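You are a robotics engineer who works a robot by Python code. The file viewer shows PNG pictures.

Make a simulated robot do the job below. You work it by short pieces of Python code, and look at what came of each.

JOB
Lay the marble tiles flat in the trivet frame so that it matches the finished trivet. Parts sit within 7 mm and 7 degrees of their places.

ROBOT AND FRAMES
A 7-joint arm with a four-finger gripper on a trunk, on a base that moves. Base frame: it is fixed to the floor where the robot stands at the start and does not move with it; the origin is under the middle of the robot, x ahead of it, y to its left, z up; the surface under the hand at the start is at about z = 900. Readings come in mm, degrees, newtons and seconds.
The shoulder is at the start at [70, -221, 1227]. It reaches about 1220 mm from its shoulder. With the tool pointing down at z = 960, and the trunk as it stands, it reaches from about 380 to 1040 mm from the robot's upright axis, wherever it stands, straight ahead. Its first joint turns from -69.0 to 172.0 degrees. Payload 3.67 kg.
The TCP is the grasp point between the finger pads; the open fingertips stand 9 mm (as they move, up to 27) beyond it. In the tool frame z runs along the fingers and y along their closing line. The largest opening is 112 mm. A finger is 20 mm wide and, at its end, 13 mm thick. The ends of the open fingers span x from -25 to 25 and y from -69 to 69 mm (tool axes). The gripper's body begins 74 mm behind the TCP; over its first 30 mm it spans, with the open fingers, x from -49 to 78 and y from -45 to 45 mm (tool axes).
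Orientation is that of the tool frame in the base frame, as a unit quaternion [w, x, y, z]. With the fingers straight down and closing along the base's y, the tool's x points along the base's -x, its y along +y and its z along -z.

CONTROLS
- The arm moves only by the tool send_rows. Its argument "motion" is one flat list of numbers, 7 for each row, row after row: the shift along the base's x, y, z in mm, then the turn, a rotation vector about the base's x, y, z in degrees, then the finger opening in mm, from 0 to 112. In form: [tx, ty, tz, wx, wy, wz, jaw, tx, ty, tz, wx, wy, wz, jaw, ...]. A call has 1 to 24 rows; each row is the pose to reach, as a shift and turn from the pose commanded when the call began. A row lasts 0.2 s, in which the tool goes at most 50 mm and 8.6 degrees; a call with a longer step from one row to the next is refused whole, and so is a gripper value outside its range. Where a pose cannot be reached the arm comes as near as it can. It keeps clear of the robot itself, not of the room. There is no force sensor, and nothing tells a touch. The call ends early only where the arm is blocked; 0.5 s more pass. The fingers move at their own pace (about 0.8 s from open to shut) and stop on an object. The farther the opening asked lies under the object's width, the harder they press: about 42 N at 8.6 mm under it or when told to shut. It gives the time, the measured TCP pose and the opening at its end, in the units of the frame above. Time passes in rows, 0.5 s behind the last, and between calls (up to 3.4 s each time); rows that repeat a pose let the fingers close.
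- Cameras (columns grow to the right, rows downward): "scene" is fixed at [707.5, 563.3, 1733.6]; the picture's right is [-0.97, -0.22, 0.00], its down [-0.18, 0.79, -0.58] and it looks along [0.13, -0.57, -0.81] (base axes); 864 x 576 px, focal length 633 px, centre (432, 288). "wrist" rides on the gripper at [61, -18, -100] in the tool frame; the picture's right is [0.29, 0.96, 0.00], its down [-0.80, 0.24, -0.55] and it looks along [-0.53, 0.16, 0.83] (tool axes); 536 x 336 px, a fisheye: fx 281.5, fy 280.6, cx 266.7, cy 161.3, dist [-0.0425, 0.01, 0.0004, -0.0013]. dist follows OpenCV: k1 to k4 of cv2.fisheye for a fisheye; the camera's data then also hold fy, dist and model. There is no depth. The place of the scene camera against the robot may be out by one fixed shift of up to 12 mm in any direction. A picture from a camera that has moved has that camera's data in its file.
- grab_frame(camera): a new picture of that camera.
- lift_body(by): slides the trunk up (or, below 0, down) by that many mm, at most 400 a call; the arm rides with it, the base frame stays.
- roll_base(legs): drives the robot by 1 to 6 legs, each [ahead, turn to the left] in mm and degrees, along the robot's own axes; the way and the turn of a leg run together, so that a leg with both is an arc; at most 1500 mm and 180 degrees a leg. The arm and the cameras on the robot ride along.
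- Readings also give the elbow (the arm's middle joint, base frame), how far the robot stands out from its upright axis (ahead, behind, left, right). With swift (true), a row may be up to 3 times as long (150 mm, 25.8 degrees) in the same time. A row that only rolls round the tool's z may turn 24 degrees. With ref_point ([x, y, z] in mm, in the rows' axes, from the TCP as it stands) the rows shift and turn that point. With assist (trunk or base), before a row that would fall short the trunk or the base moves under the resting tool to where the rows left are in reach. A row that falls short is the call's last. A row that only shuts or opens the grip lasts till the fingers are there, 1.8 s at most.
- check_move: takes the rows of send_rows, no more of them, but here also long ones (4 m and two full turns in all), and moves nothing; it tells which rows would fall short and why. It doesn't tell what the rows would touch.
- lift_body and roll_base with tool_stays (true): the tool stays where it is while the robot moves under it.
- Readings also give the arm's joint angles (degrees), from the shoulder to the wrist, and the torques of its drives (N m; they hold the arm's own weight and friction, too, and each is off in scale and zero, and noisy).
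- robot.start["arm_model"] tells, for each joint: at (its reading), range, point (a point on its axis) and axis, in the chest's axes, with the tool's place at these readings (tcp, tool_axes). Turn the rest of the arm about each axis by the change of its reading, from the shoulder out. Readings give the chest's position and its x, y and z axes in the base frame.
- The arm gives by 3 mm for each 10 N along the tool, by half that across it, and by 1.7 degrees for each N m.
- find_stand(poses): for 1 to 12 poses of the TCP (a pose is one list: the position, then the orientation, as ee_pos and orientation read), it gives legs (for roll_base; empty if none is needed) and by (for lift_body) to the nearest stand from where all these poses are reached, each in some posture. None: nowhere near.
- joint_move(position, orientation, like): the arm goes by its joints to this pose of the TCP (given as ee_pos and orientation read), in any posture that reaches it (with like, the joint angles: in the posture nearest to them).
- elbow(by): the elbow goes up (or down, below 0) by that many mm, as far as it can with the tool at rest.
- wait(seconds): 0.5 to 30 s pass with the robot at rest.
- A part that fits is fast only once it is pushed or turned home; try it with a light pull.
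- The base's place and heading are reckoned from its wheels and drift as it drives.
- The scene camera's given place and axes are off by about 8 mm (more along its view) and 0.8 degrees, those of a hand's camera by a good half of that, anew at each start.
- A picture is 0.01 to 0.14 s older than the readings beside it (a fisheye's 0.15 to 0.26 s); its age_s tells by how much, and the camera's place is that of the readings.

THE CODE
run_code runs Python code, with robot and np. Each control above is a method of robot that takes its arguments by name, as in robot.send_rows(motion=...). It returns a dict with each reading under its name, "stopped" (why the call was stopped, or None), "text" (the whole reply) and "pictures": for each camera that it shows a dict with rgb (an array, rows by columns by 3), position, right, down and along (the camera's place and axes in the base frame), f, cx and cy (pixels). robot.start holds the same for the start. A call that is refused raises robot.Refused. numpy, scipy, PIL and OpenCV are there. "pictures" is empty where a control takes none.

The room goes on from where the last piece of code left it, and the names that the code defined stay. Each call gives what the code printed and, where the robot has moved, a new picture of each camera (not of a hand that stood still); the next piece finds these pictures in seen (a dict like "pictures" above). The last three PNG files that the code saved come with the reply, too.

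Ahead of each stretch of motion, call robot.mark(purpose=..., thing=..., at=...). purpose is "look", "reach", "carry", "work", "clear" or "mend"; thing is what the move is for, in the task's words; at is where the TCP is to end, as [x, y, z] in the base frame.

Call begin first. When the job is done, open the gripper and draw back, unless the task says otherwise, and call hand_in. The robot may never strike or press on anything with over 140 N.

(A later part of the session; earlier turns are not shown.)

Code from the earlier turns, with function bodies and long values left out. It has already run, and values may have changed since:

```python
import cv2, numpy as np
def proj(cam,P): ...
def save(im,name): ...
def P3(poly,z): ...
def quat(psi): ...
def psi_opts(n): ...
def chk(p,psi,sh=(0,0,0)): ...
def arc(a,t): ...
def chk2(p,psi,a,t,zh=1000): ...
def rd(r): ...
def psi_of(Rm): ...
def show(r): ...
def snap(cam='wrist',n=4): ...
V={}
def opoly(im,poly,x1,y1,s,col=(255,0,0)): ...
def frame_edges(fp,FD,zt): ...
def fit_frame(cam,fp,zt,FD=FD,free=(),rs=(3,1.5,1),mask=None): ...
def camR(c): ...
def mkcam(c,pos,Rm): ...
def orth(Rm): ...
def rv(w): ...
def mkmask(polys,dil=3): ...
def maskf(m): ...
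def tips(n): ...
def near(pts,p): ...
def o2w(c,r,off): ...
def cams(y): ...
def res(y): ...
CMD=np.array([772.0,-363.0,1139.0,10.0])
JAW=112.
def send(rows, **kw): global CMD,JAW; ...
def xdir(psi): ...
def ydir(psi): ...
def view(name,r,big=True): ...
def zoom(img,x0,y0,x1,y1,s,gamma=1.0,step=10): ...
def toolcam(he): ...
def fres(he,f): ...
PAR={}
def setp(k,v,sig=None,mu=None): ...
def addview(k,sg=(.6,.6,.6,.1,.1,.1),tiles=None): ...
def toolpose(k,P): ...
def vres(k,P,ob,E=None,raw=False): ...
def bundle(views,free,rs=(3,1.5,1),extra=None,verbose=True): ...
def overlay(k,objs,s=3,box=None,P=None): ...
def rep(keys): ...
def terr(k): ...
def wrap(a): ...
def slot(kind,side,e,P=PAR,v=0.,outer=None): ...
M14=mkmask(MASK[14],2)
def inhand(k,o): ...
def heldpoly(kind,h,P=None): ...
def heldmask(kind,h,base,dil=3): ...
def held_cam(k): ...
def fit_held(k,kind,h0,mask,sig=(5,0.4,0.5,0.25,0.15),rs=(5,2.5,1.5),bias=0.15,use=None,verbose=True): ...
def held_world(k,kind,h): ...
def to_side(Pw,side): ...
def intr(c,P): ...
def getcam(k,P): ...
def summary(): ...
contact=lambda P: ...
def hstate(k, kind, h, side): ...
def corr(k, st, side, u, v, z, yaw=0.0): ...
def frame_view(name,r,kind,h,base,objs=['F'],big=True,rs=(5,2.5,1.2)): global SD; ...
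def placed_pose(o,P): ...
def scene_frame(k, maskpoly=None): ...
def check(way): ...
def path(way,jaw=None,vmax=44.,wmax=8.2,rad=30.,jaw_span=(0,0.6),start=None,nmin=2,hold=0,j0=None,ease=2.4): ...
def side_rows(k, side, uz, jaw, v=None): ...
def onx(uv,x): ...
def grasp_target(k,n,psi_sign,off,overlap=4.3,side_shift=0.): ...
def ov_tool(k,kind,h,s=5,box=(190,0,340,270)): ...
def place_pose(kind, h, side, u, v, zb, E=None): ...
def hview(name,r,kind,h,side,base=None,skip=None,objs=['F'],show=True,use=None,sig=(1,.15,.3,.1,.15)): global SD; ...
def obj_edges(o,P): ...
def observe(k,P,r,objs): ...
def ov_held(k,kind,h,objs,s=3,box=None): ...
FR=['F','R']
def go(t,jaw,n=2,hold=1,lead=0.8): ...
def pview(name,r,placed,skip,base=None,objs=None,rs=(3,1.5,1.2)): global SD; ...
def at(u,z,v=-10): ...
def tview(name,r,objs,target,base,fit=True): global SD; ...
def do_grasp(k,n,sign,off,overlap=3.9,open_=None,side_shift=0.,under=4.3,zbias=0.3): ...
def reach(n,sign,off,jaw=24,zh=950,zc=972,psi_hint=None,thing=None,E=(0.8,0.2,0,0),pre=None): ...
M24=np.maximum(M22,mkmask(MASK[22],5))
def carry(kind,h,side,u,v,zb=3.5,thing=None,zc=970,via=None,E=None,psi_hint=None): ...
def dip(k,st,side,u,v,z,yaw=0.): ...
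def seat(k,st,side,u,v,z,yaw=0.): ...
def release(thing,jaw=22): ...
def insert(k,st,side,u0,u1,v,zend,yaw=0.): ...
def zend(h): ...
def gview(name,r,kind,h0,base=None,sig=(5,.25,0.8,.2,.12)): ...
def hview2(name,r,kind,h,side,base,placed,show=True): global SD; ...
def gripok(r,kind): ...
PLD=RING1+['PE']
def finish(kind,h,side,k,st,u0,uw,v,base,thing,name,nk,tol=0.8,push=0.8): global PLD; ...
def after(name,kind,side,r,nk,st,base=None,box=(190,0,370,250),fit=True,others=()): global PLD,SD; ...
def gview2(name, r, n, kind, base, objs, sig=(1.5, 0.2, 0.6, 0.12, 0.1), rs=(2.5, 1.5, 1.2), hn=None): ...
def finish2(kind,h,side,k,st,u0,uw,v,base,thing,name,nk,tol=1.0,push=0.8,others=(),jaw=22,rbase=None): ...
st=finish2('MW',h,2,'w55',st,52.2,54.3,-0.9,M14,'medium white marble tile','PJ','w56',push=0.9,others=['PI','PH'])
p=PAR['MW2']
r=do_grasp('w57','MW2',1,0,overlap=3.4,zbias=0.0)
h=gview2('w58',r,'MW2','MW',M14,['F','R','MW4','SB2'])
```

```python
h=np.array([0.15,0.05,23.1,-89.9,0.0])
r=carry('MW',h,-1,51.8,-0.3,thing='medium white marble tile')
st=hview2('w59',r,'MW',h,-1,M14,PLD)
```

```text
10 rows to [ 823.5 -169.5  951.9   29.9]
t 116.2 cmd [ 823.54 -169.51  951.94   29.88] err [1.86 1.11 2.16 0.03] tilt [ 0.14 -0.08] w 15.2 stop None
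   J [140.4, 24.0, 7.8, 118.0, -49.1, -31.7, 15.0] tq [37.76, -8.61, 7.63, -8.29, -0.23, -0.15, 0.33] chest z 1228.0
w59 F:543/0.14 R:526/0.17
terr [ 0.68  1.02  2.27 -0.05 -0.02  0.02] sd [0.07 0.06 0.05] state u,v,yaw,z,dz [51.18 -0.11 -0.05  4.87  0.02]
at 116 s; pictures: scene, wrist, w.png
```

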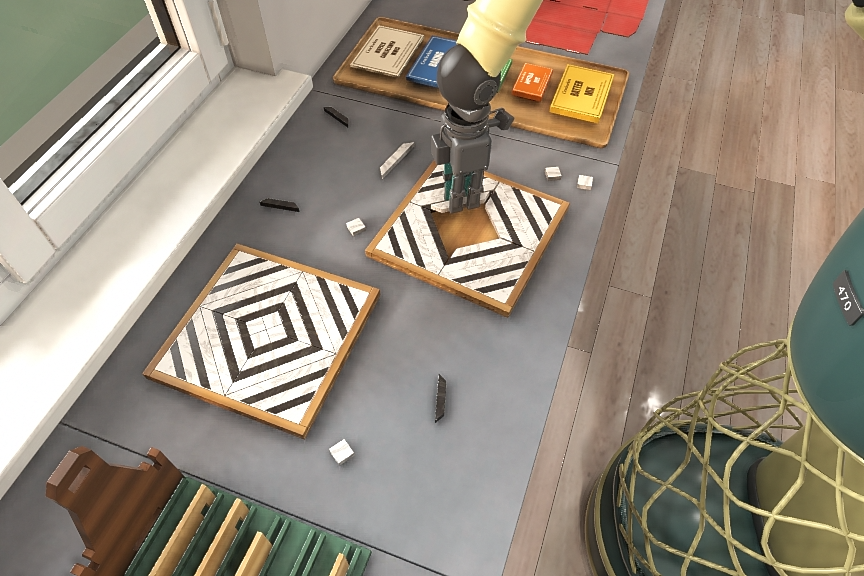

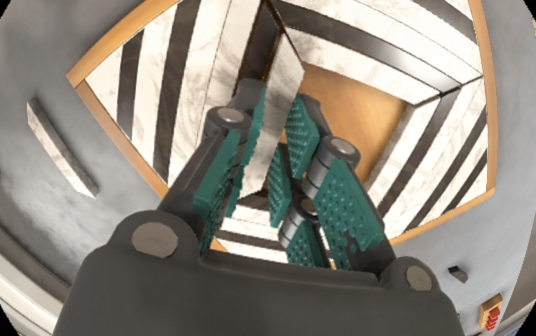

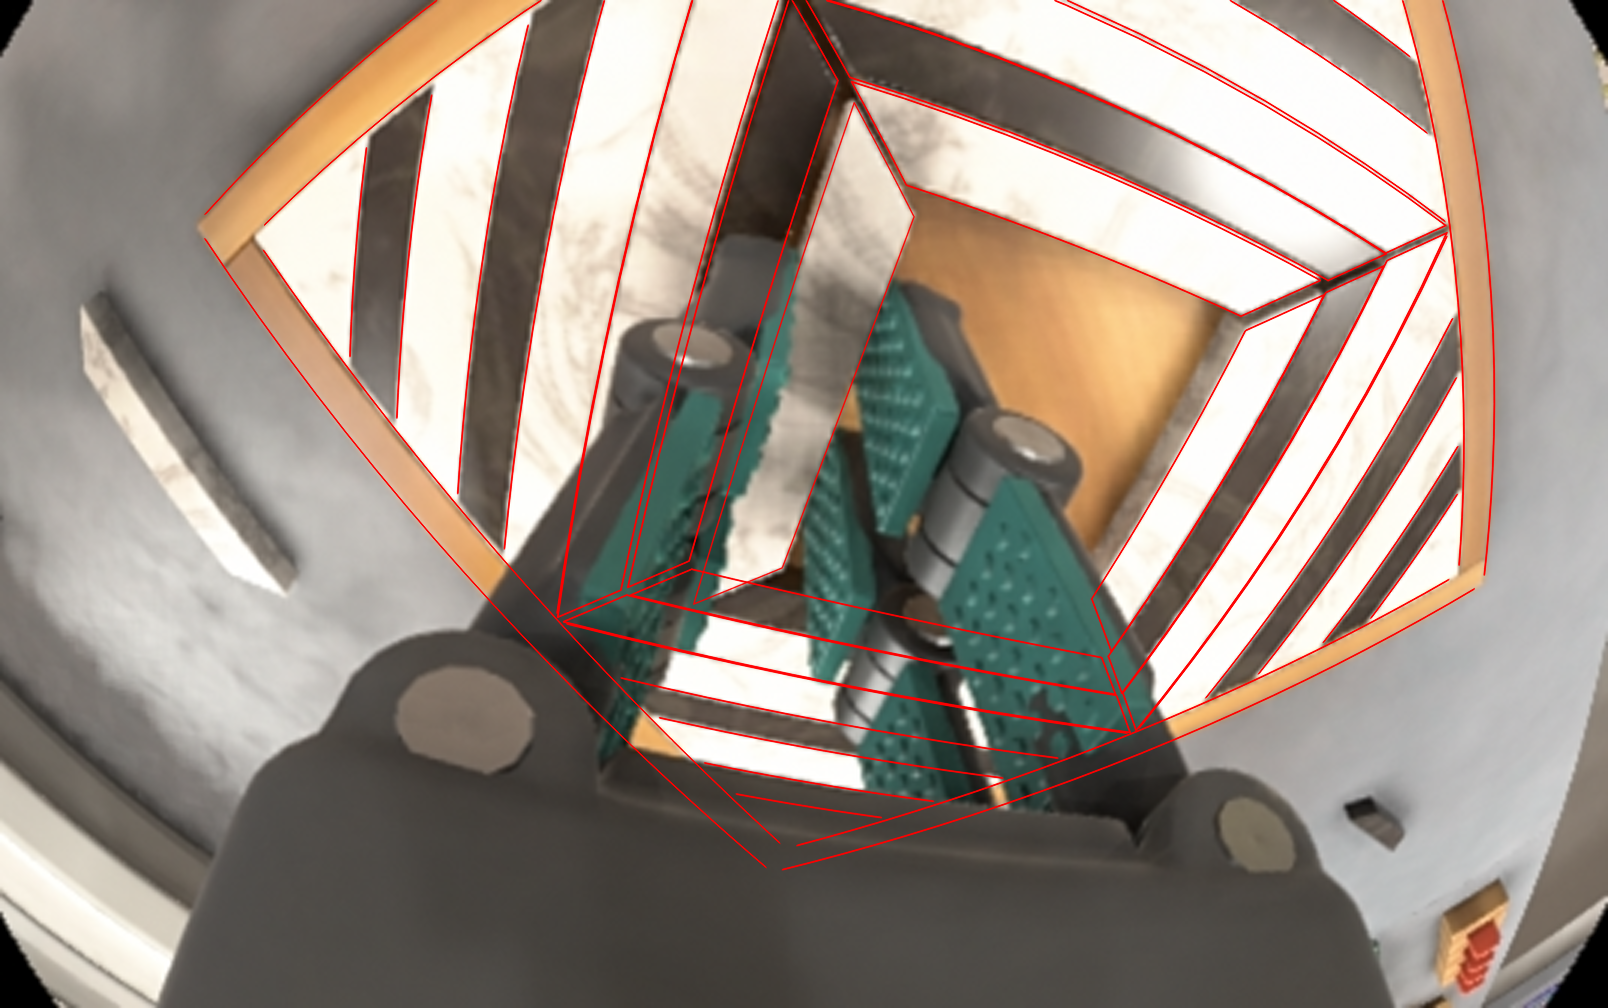

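```python
st[3]-=0.6
st=finish2('MW',h,-1,'w59',st,51.8,54.6,-0.2,M14,'medium white marble tile','PK','w60',push=0.8,tol=0.8,others=['PF','PJ'])
```

```text
move [ 0.22 -0.59 -6.57  0.05] [ 2.01 -3.71 -9.08  0.05]
t 117.6 cmd [ 825.55 -173.22  942.86   29.93] err [-0.55  1.82  2.24 -0.02] tilt [ 0.14 -0.08] w 15.2 stop None
   J [139.5, 23.9, 7.3, 117.8, -49.4, -30.7, 14.9] tq [35.58, -7.73, 5.96, -8.37, -0.55, -0.07, 0.19] chest z 1226.6
w60 F:541/0.15 R:525/0.19
terr [-0.38  2.42  2.09 -0.01 -0.03  0.02] sd [0.06 0.05 0.05] state u,v,yaw,z,dz [53.66 -0.42  0.04 -4.39  0.03]
NOT released
at 118 s; pictures: scene, wrist, b.png
```

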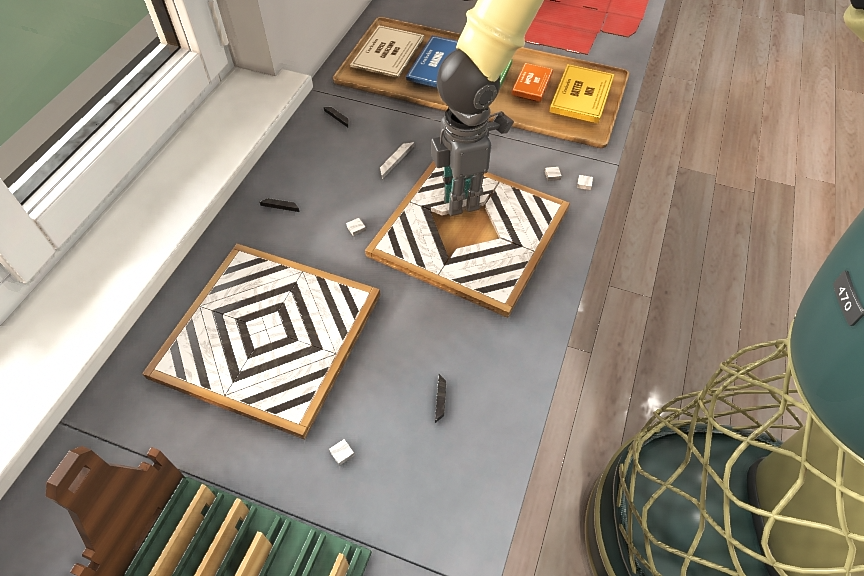

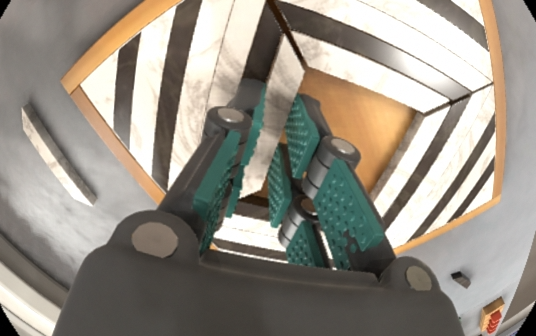

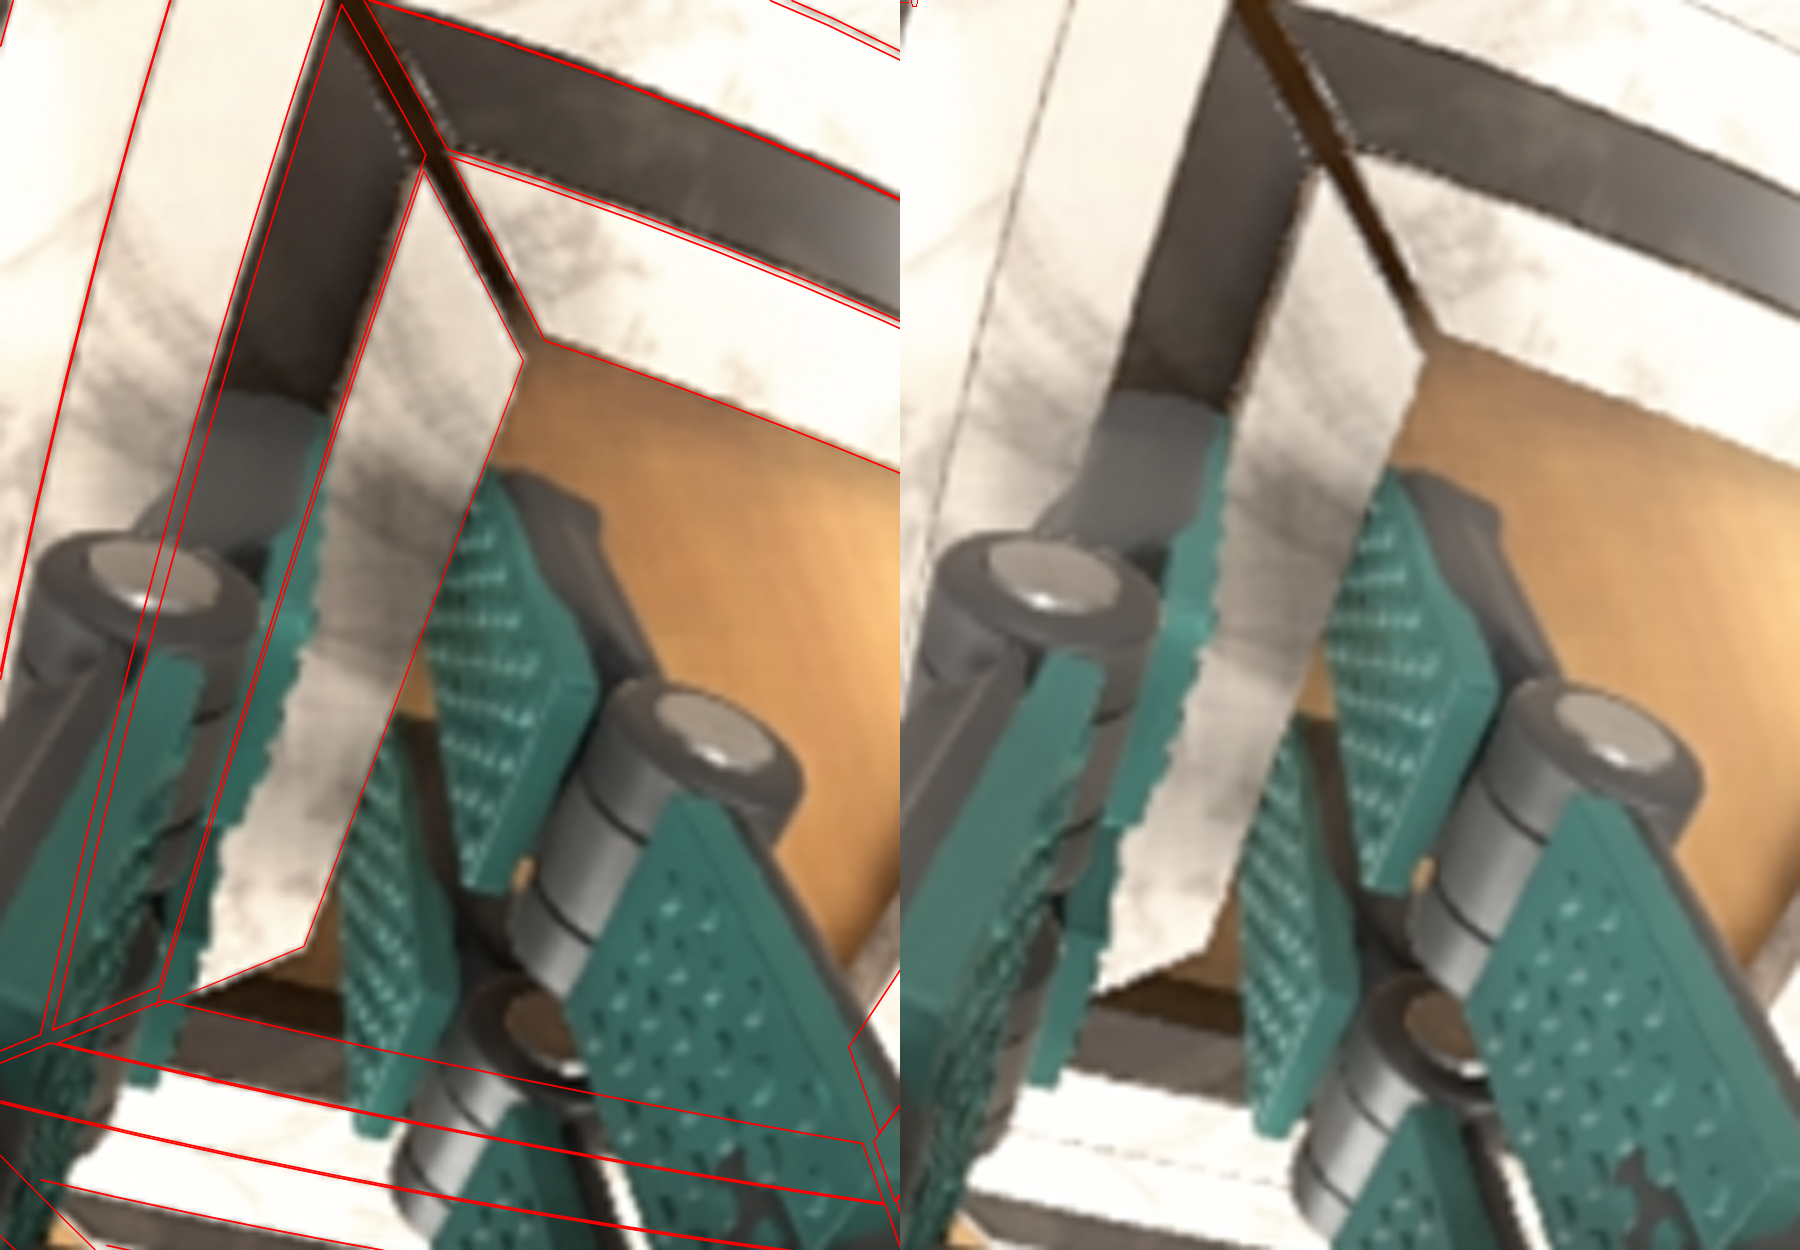

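```python
t=corr('w60',st,-1,54.7,-0.4,st[3])
r=send([list(t)+[JAW],list(t)+[JAW],list(t)+[22],list(t)+[22]])
PAR['PF']=np.array([66.7,-0.2,0.])
after('PK','MW',-1,r,'w61',[54.5,-0.4],others=['PF','PJ'])
```

```text
t 118.8 cmd [ 826.09 -174.1   942.86   29.89] err [-0.19  1.3   2.04 -0.09] tilt [ 0.14 -0.08] w 21.7 stop None
   J [139.6, 24.0, 7.3, 117.8, -49.4, -30.8, 14.8] tq [34.01, -9.21, 5.75, -8.32, -0.58, 0.04, 0.24] chest z 1226.5
at 119 s; pictures: scene, wrist, a.png
```

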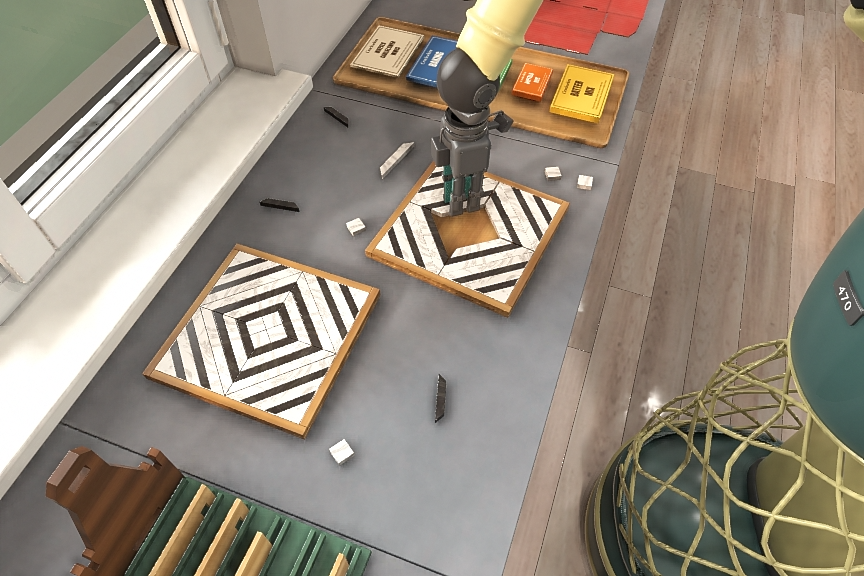

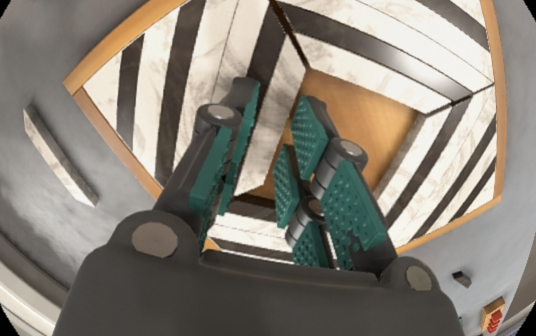

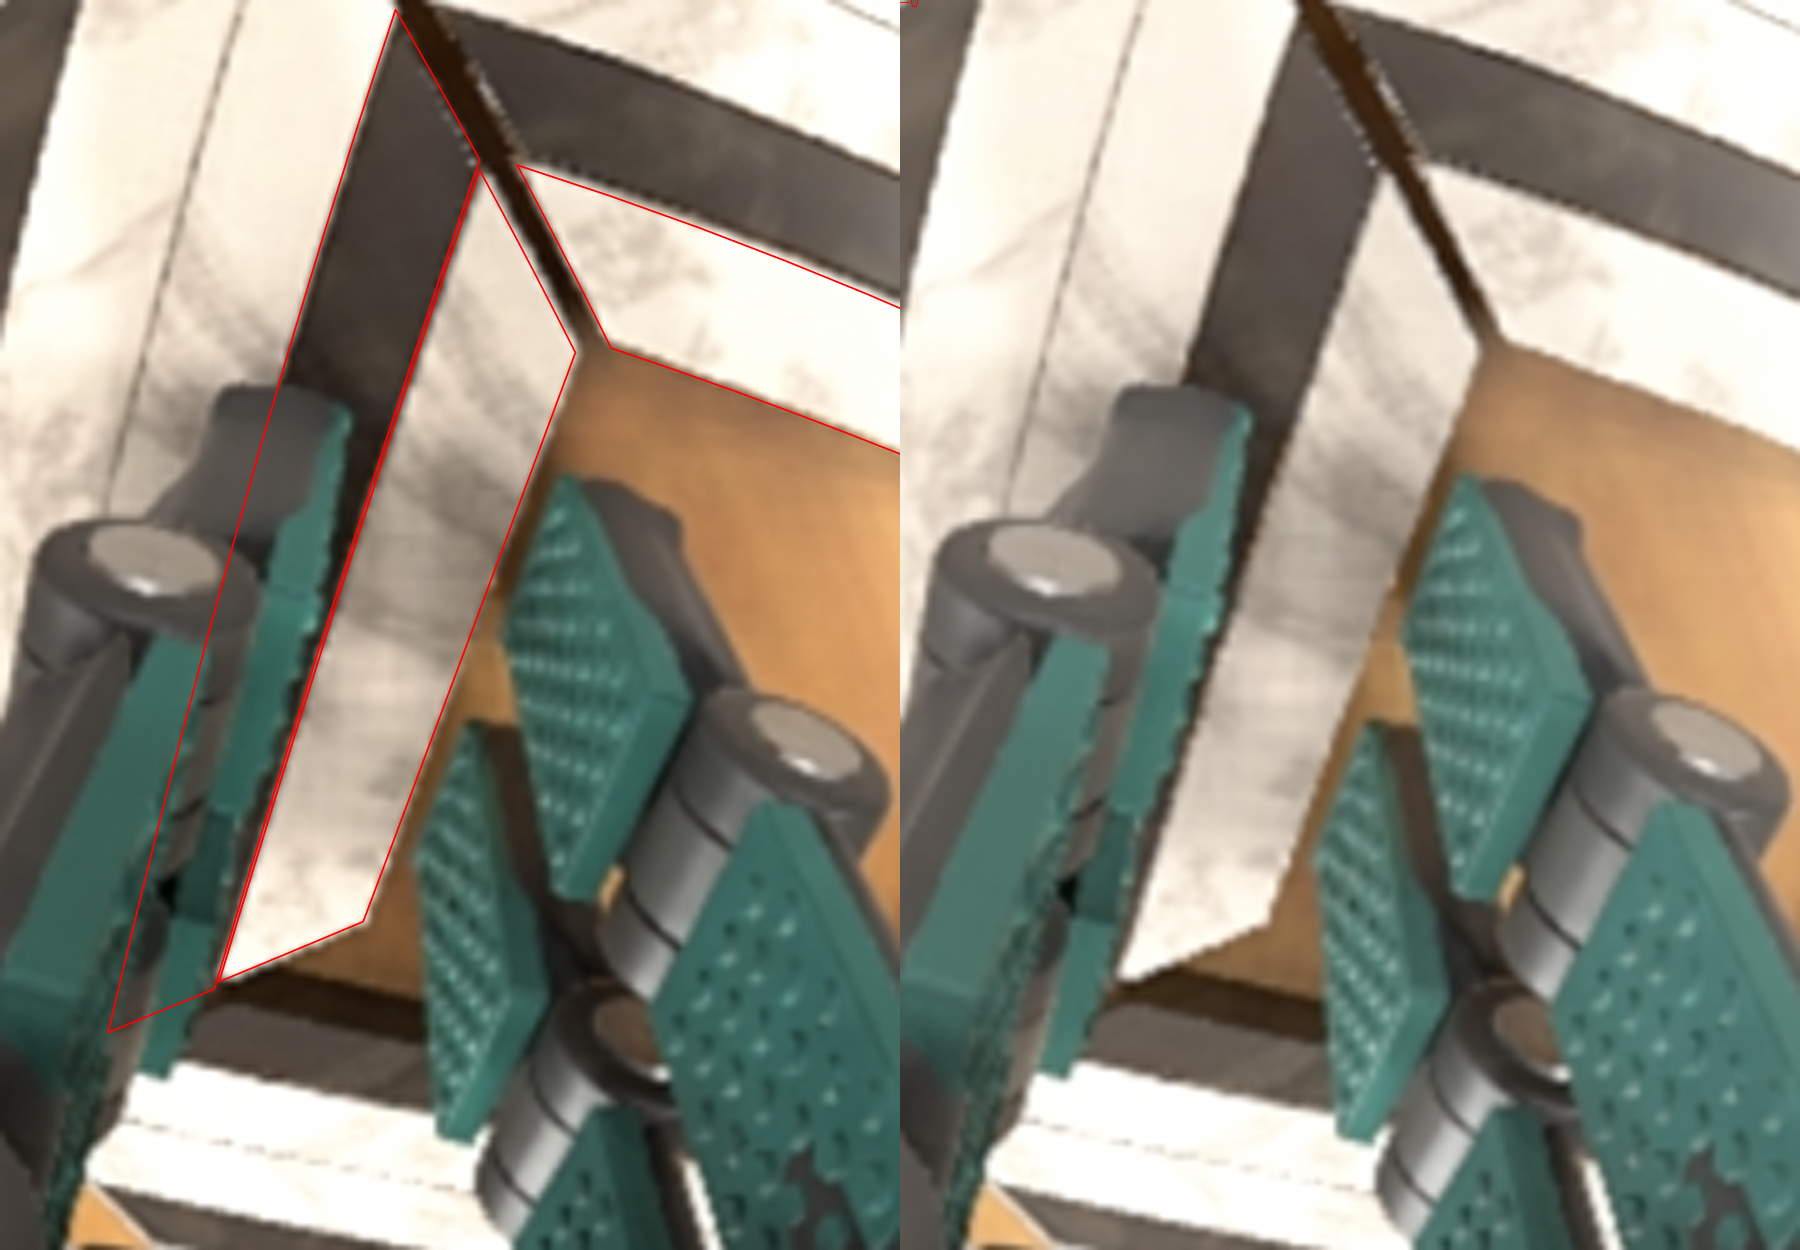

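```python
PAR['PK']=np.array([54.35,-0.5,0.])
r=reach('MW4',-1,0,jaw=22,thing='medium white marble tile',E=(1.5,0.0,0,0))
tview('w62',r,['MW4','F','R','SB3','SB4','SB2','Q2'],'MW4',M24)
```

```text
9 rows, psi 70.1
t 120.9 cmd [ 966.23 -267.62  950.     70.08] err [ 1.97 -0.08 -0.5   0.22] tilt [0.03 0.16] w 21.7 stop None
   J [130.3, 39.4, 18.2, 95.9, -55.1, -49.8, -37.0] tq [40.95, -12.81, 13.16, -9.53, -0.52, 0.14, 0.09] chest z 1226.5
w62 MW4:95/0.35 F:302/0.14 SB3:54/0.17 SB4:51/0.16 R:205/0.20
terr [ 3.11 -0.72  0.4   0.31 -0.08  0.23] sd [0.09 0.06 0.08 0.03 0.04 0.01] MW4 [ 967.72 -267.42  160.26] [-0.01  0.2   0.18]
at 121 s; pictures: scene, wrist, w.png
```

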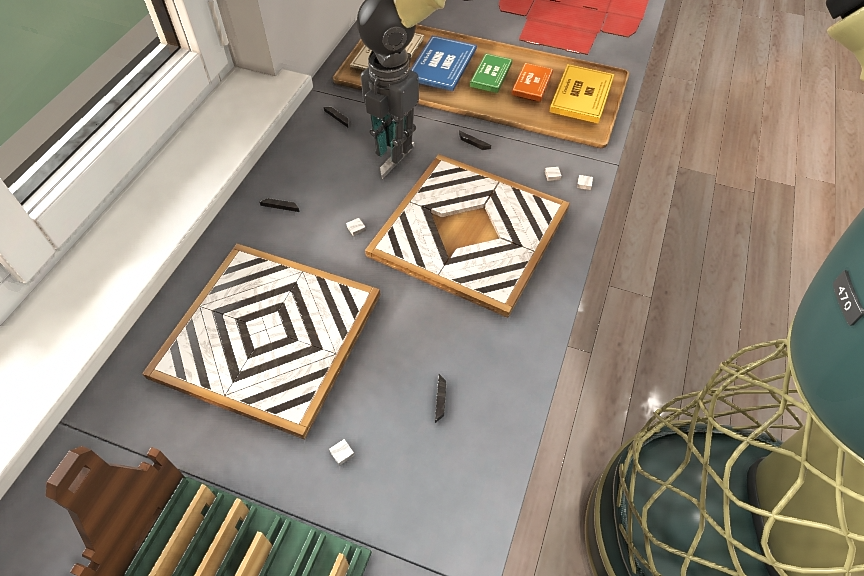

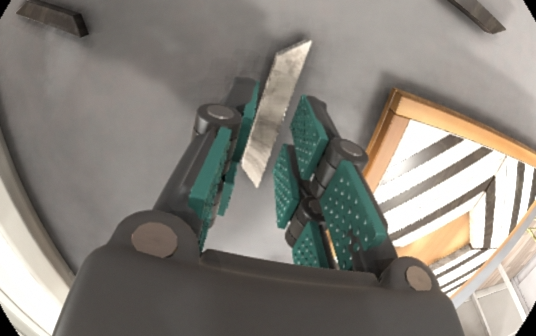

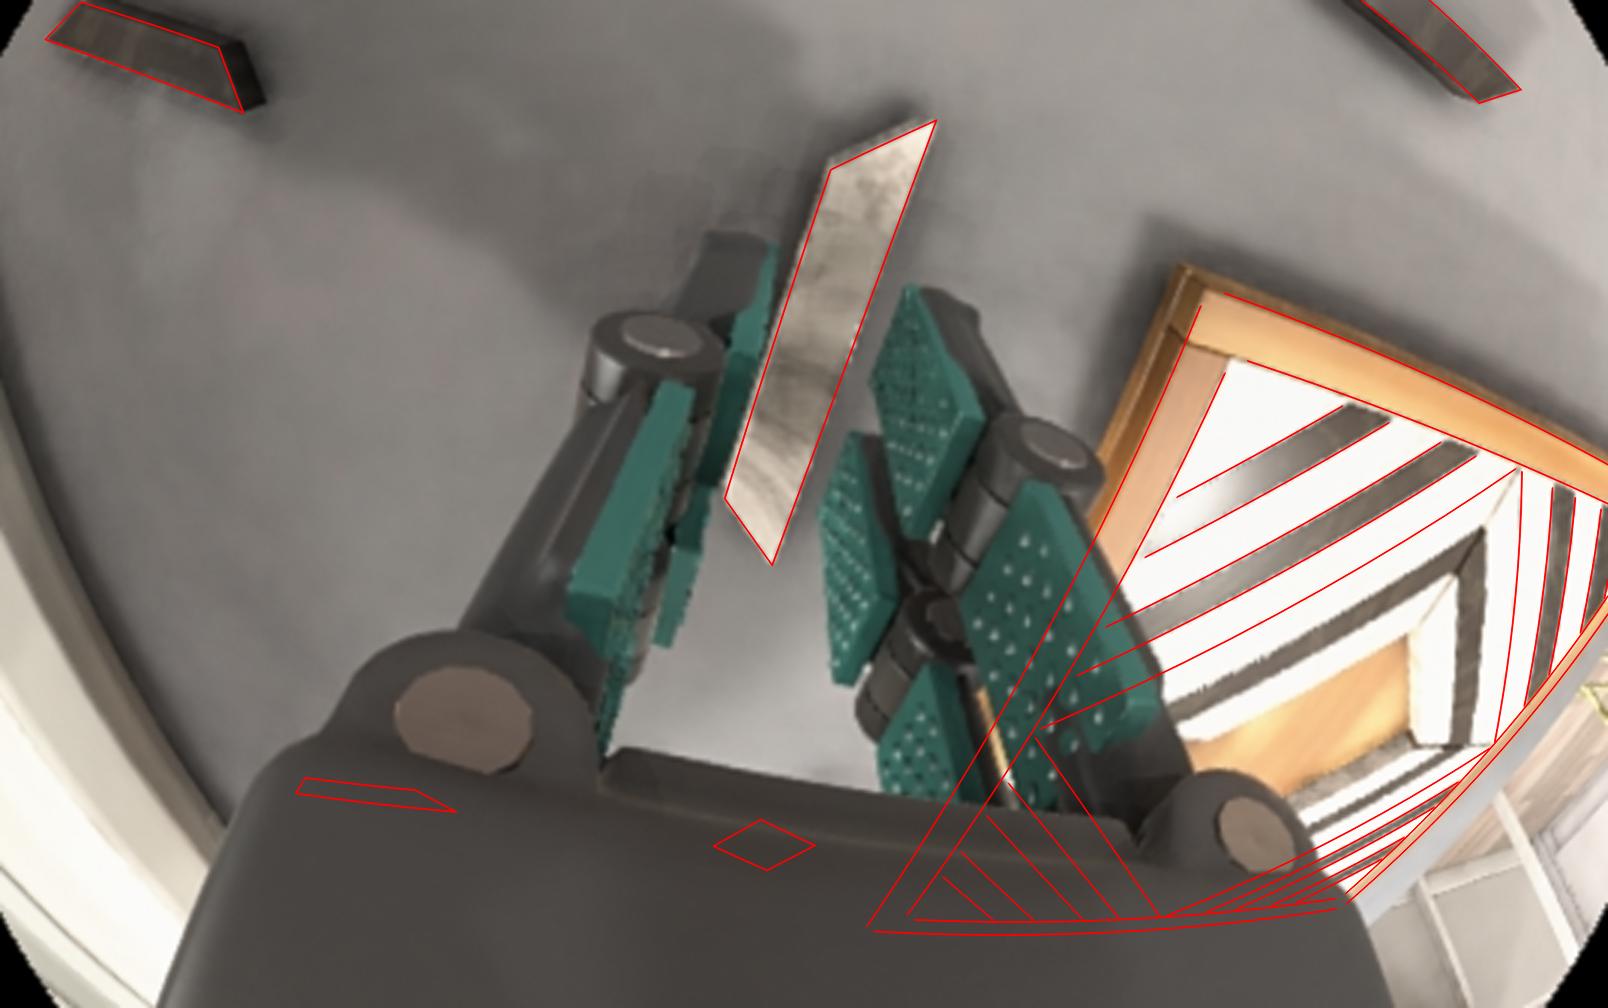

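```python
r=do_grasp('w62','MW4',-1,0,overlap=3.4,zbias=0.0,side_shift=-0.9)
h=gview2('w63',r,'MW4','MW',M14,['F','R','SB3','SB4']);print(gripok(r,'MW'))
```

```text
move [ -0.77   0.61 -18.26  -0.14]
t 122.4 cmd [ 965.46 -267.    931.74   69.95] err [ 0.54 -2.1  -0.74 -0.15] tilt [-0.04  0.25] w 15.1 stop None
   J [129.0, 39.1, 17.7, 95.9, -55.3, -48.1, -36.2] tq [41.42, -13.3, 12.55, -10.55, -0.33, 0.08, 0.18] chest z 1227.9
w63 F:326/0.13 SB3:49/0.22 SB4:41/0.19 R:196/0.26
terr [ 1.23 -0.77  0.08 -0.09 -0.07  0.19] sd [0.08 0.05 0.07] world [-0.63 -0.9  23.48] 89.59
held [-1.06 -0.08 23.14 90.13  0.01] +- [0.11 0.05 0.23 0.06 0.1 ] [([-0.0, 1.0], 39, 0.0, 0.24), ([0.7, -0.7], 22, -0.06, 0.32), ([-0.7, -0.7], 6, -0.05, 0.12)]
overlap 3.86
True
at 122 s; pictures: scene, wrist, a.png
```

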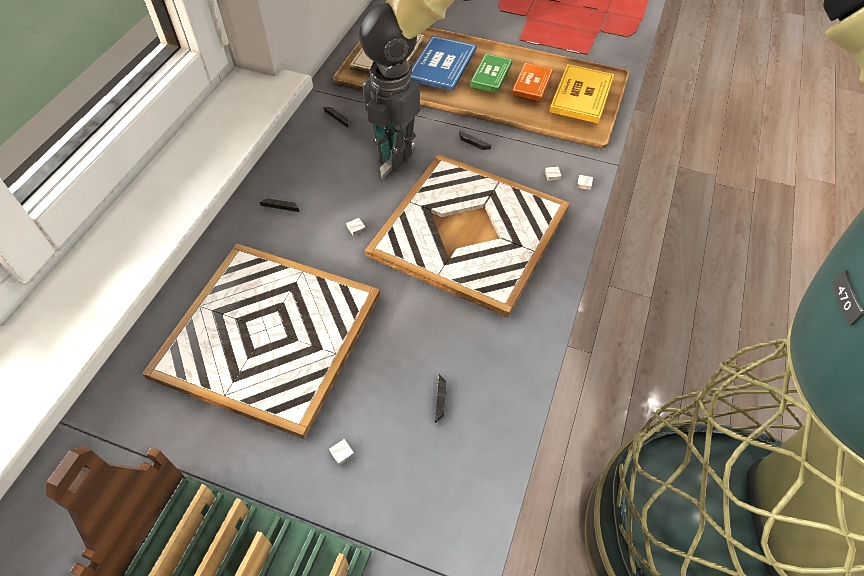

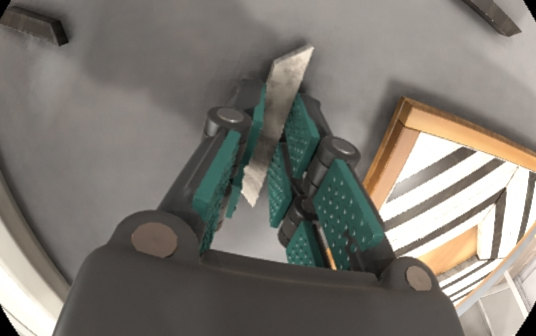

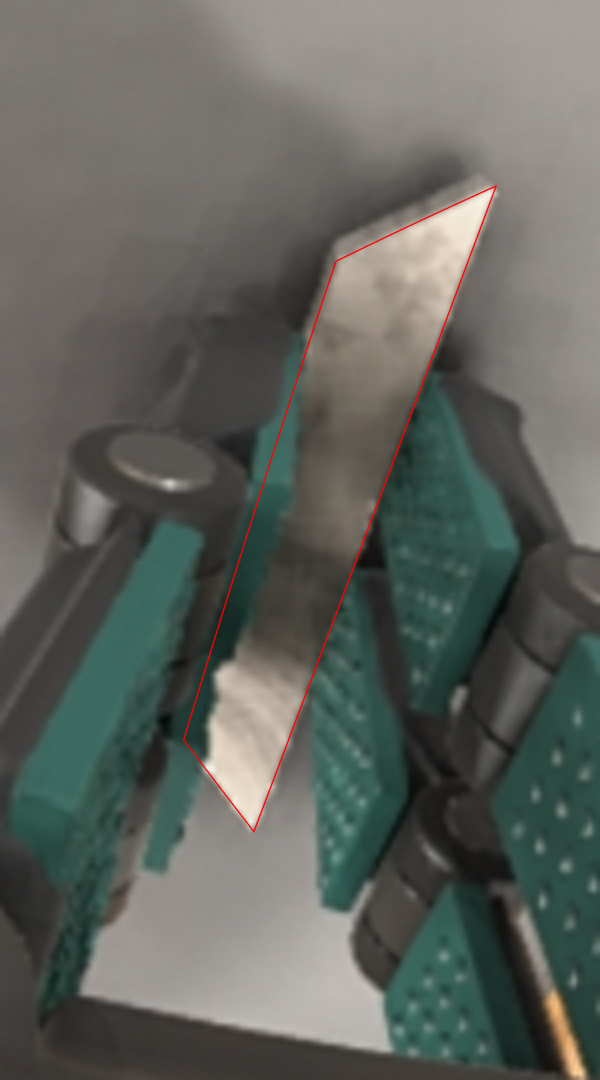

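```python
h=np.array([-1.1,0.0,23.3,90.1,0.0])
r=carry('MW',h,0,52.6,-0.3,thing='medium white marble tile')
st=hview2('w64',r,'MW',h,0,M14,PLD)
```

```text
20 rows to [ 840.4 -107.6  952.1  -60.1]
t 126.8 cmd [ 840.45 -107.64  952.14  -60.12] err [0.95 0.94 0.26 0.12] tilt [-0.11 -0.2 ] w 15.1 stop None
   J [139.1, 4.0, 1.1, 114.8, -9.3, -24.7, 76.6] tq [39.95, 0.11, 1.27, -10.03, -0.43, -0.07, 0.12] chest z 1228.4
w64 F:390/0.18 R:474/0.26
terr [ 0.72  2.14  0.6   0.17 -0.08 -0.1 ] sd [0.09 0.09 0.05] state u,v,yaw,z,dz [53.33  1.25  0.17  3.2   0.1 ]
at 127 s; pictures: scene, wrist, w.png
```

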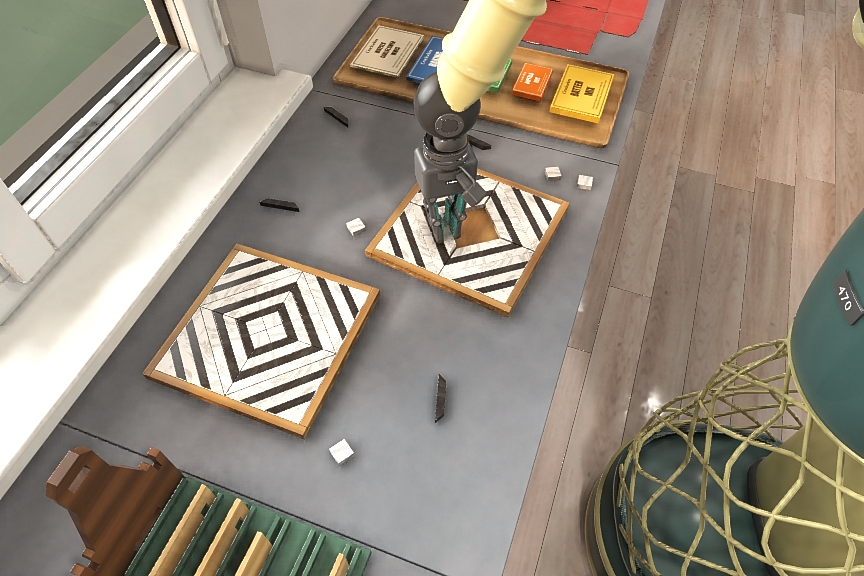

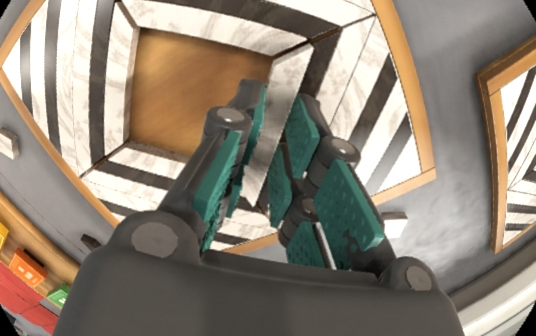

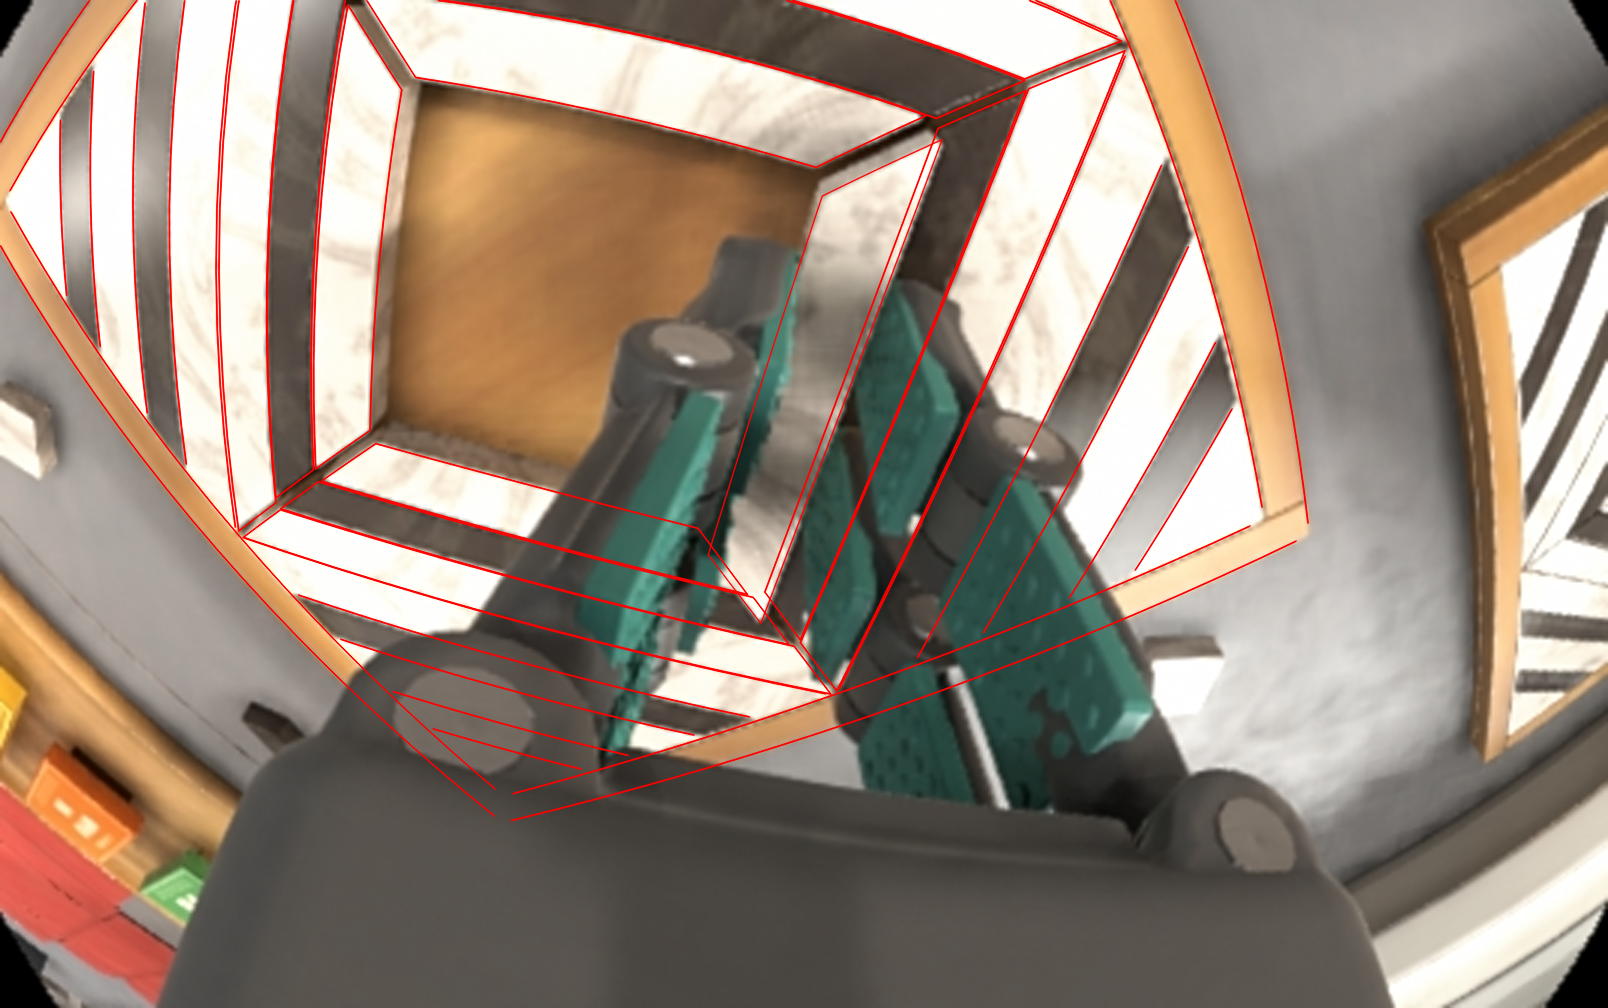

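```python
st=finish2('MW',h,0,'w64',st,52.6,54.5,-0.2,M14,'medium white marble tile','PL_','w65',push=1.0,tol=1.0,others=['PE','PH'])
```

```text
move [ 0.08 -1.6  -5.5  -0.17] [ 2.6  -0.16 -8.2  -0.17]
t 128.0 cmd [ 843.04 -107.8   943.94  -60.29] err [ 0.06 -0.6   0.56  0.03] tilt [-0.12 -0.2 ] w 15.1 stop None
   J [138.2, 4.0, 0.9, 114.4, -9.1, -24.3, 76.7] tq [40.37, -0.83, 1.54, -10.09, -0.25, 0.4, 0.17] chest z 1228.4
w65 F:406/0.18 R:422/0.28
terr [-0.36  0.37  1.04 -0.08 -0.16  0.  ] sd [0.09 0.09 0.05] state u,v,yaw,z,dz [53.67 -1.16 -0.26 -4.56  0.16]
t 129.0 cmd [ 843.04 -107.8   943.94  -60.29] err [1.26 0.6  0.66 0.03] tilt [0.31 0.08] w 21.5 stop None
   J [138.3, 4.0, 1.0, 114.6, -9.1, -23.7, 76.6] tq [39.74, 0.09, 0.82, -8.47, -0.2, 0.11, 0.12] chest z 1228.4
released
at 129 s; pictures: scene, wrist, a.png
```

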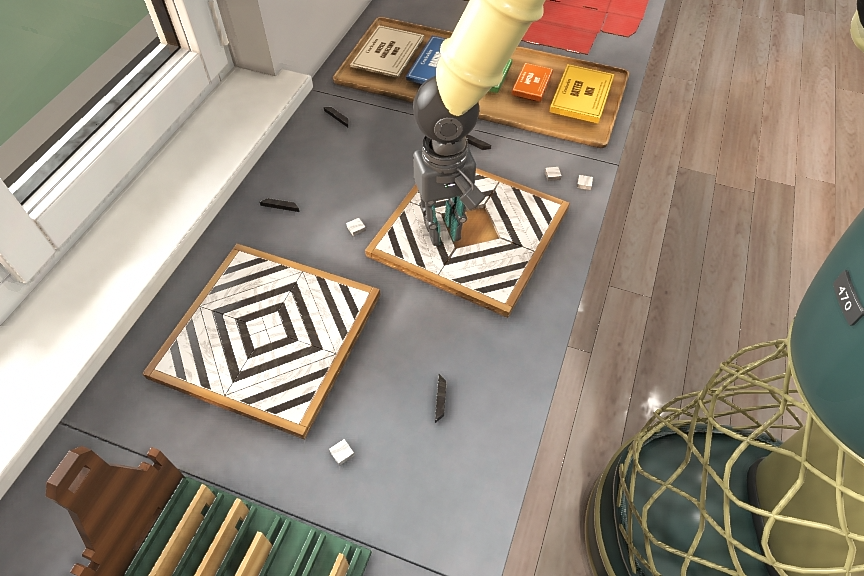

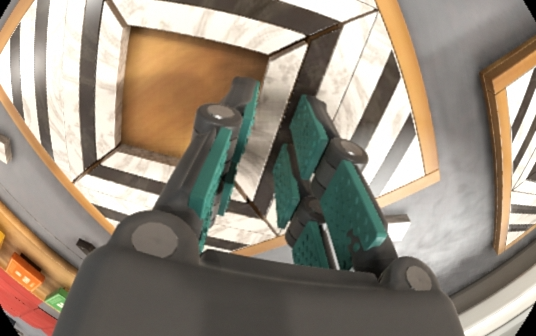

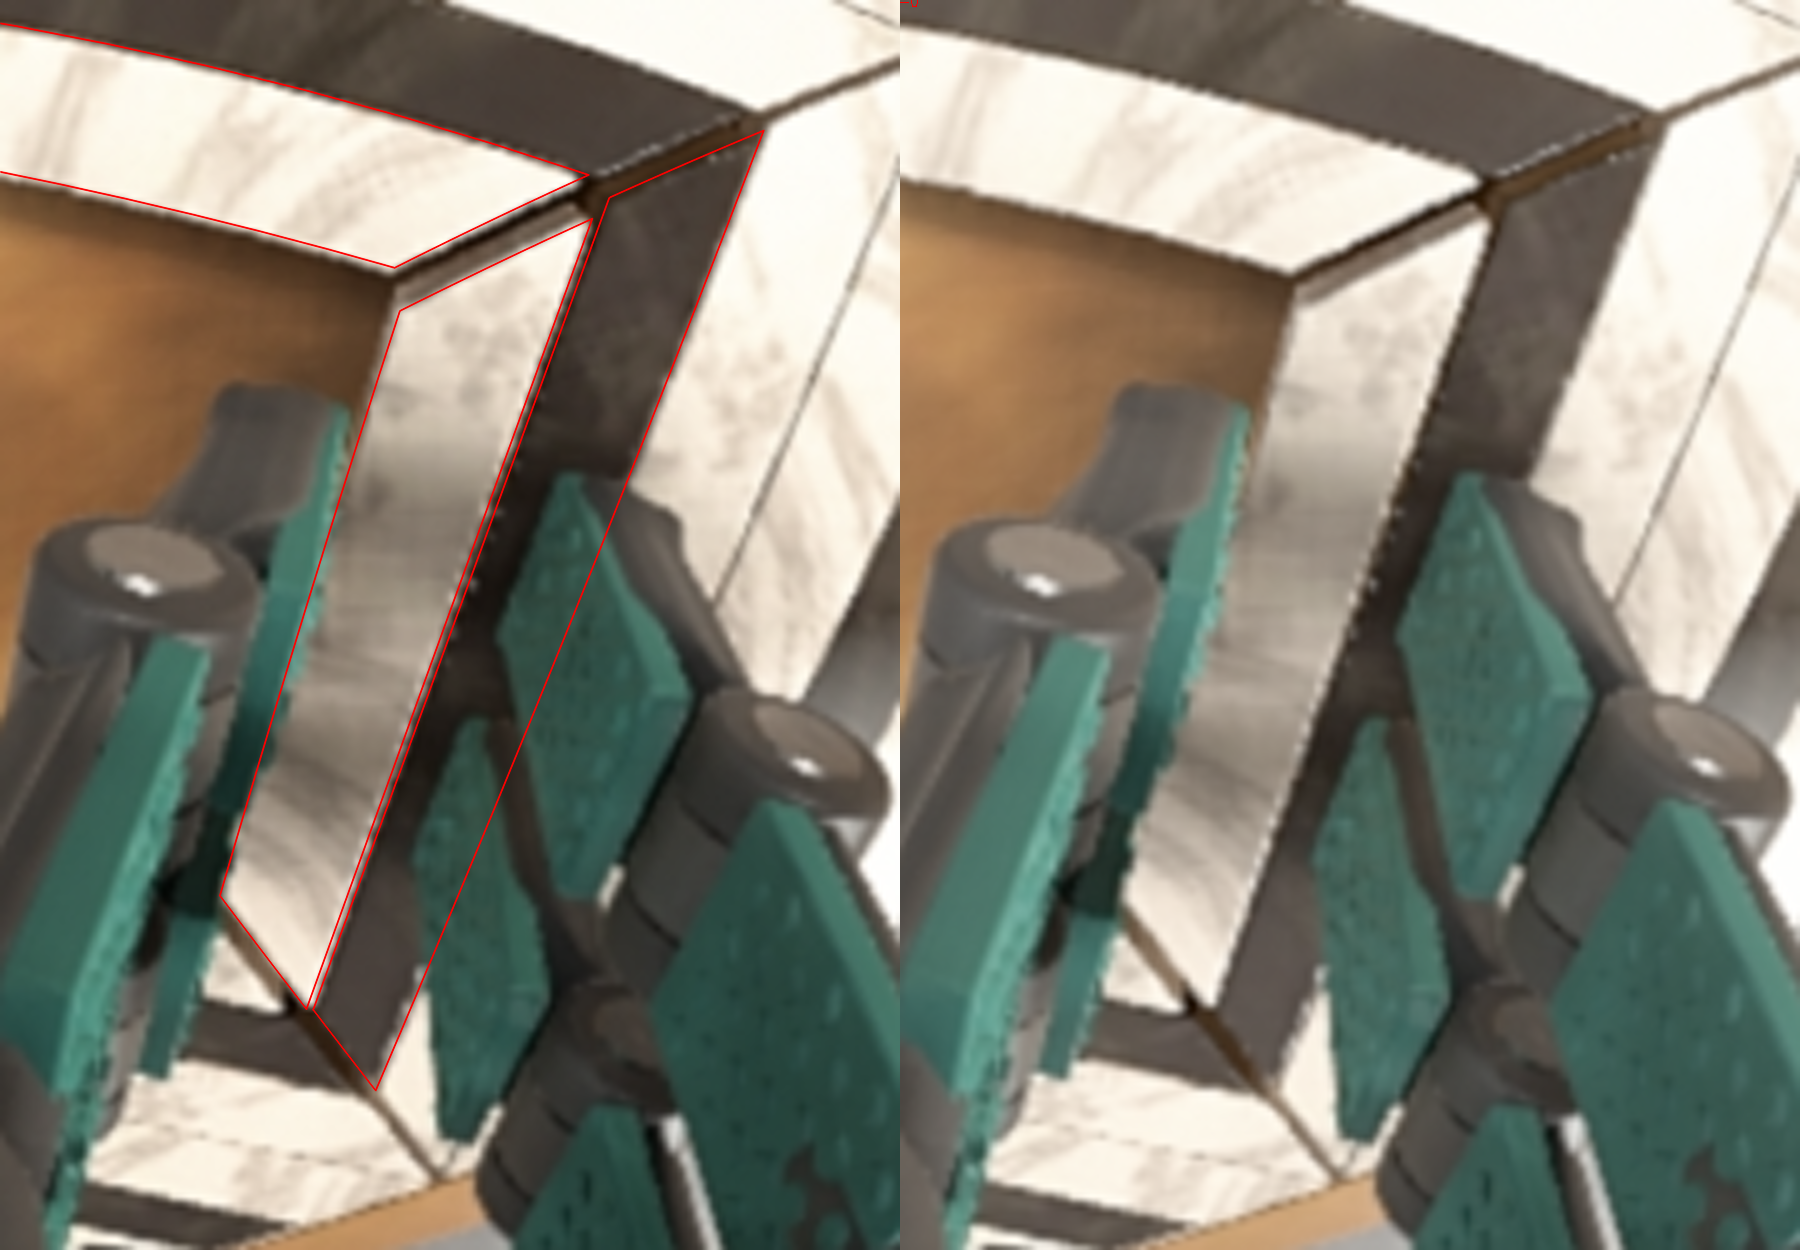

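```python
PAR['PL_']=np.array([53.8,-1.1,-0.1])
sc=snap('scene');cs=getcam('s',PAR)
def unp(c,uv,z):
    uv=np.atleast_2d(np.array(uv,float));d=(uv[:,:1]-c['cx'])/c['f']*c['right']+(uv[:,1:]-c['cy'])/c['f']*c['down']+c['along']
    return c['position']+d*((z-c['position'][2])/d[:,2])[:,None]
save(zoom(sc['rgb'],420,80,630,200,7,0.8),'a.png')
print(proj(cs,np.r_[PAR['SB4'][:2],908.3]),proj(cs,np.r_[PAR['Q3'][:2],908.3]))
for z in (899,910,920): print(z,np.round(unp(cs,[[440,106],[480,116],[520,126],[600,147]],z),1).tolist())
```

```text
[473.2638794  138.88880913] [552.84678943 171.40597596]
899 [[920.5, -434.8, 899.0], [838.6, -423.3, 899.0], [758.9, -412.0, 899.0], [605.7, -387.7, 899.0]]
910 [[917.7, -421.4, 910.0], [836.9, -410.0, 910.0], [758.3, -398.9, 910.0], [607.1, -374.9, 910.0]]
920 [[915.1, -409.2, 920.0], [835.3, -398.0, 920.0], [757.7, -387.0, 920.0], [608.4, -363.3, 920.0]]
at 129 s; pictures: a.png
```

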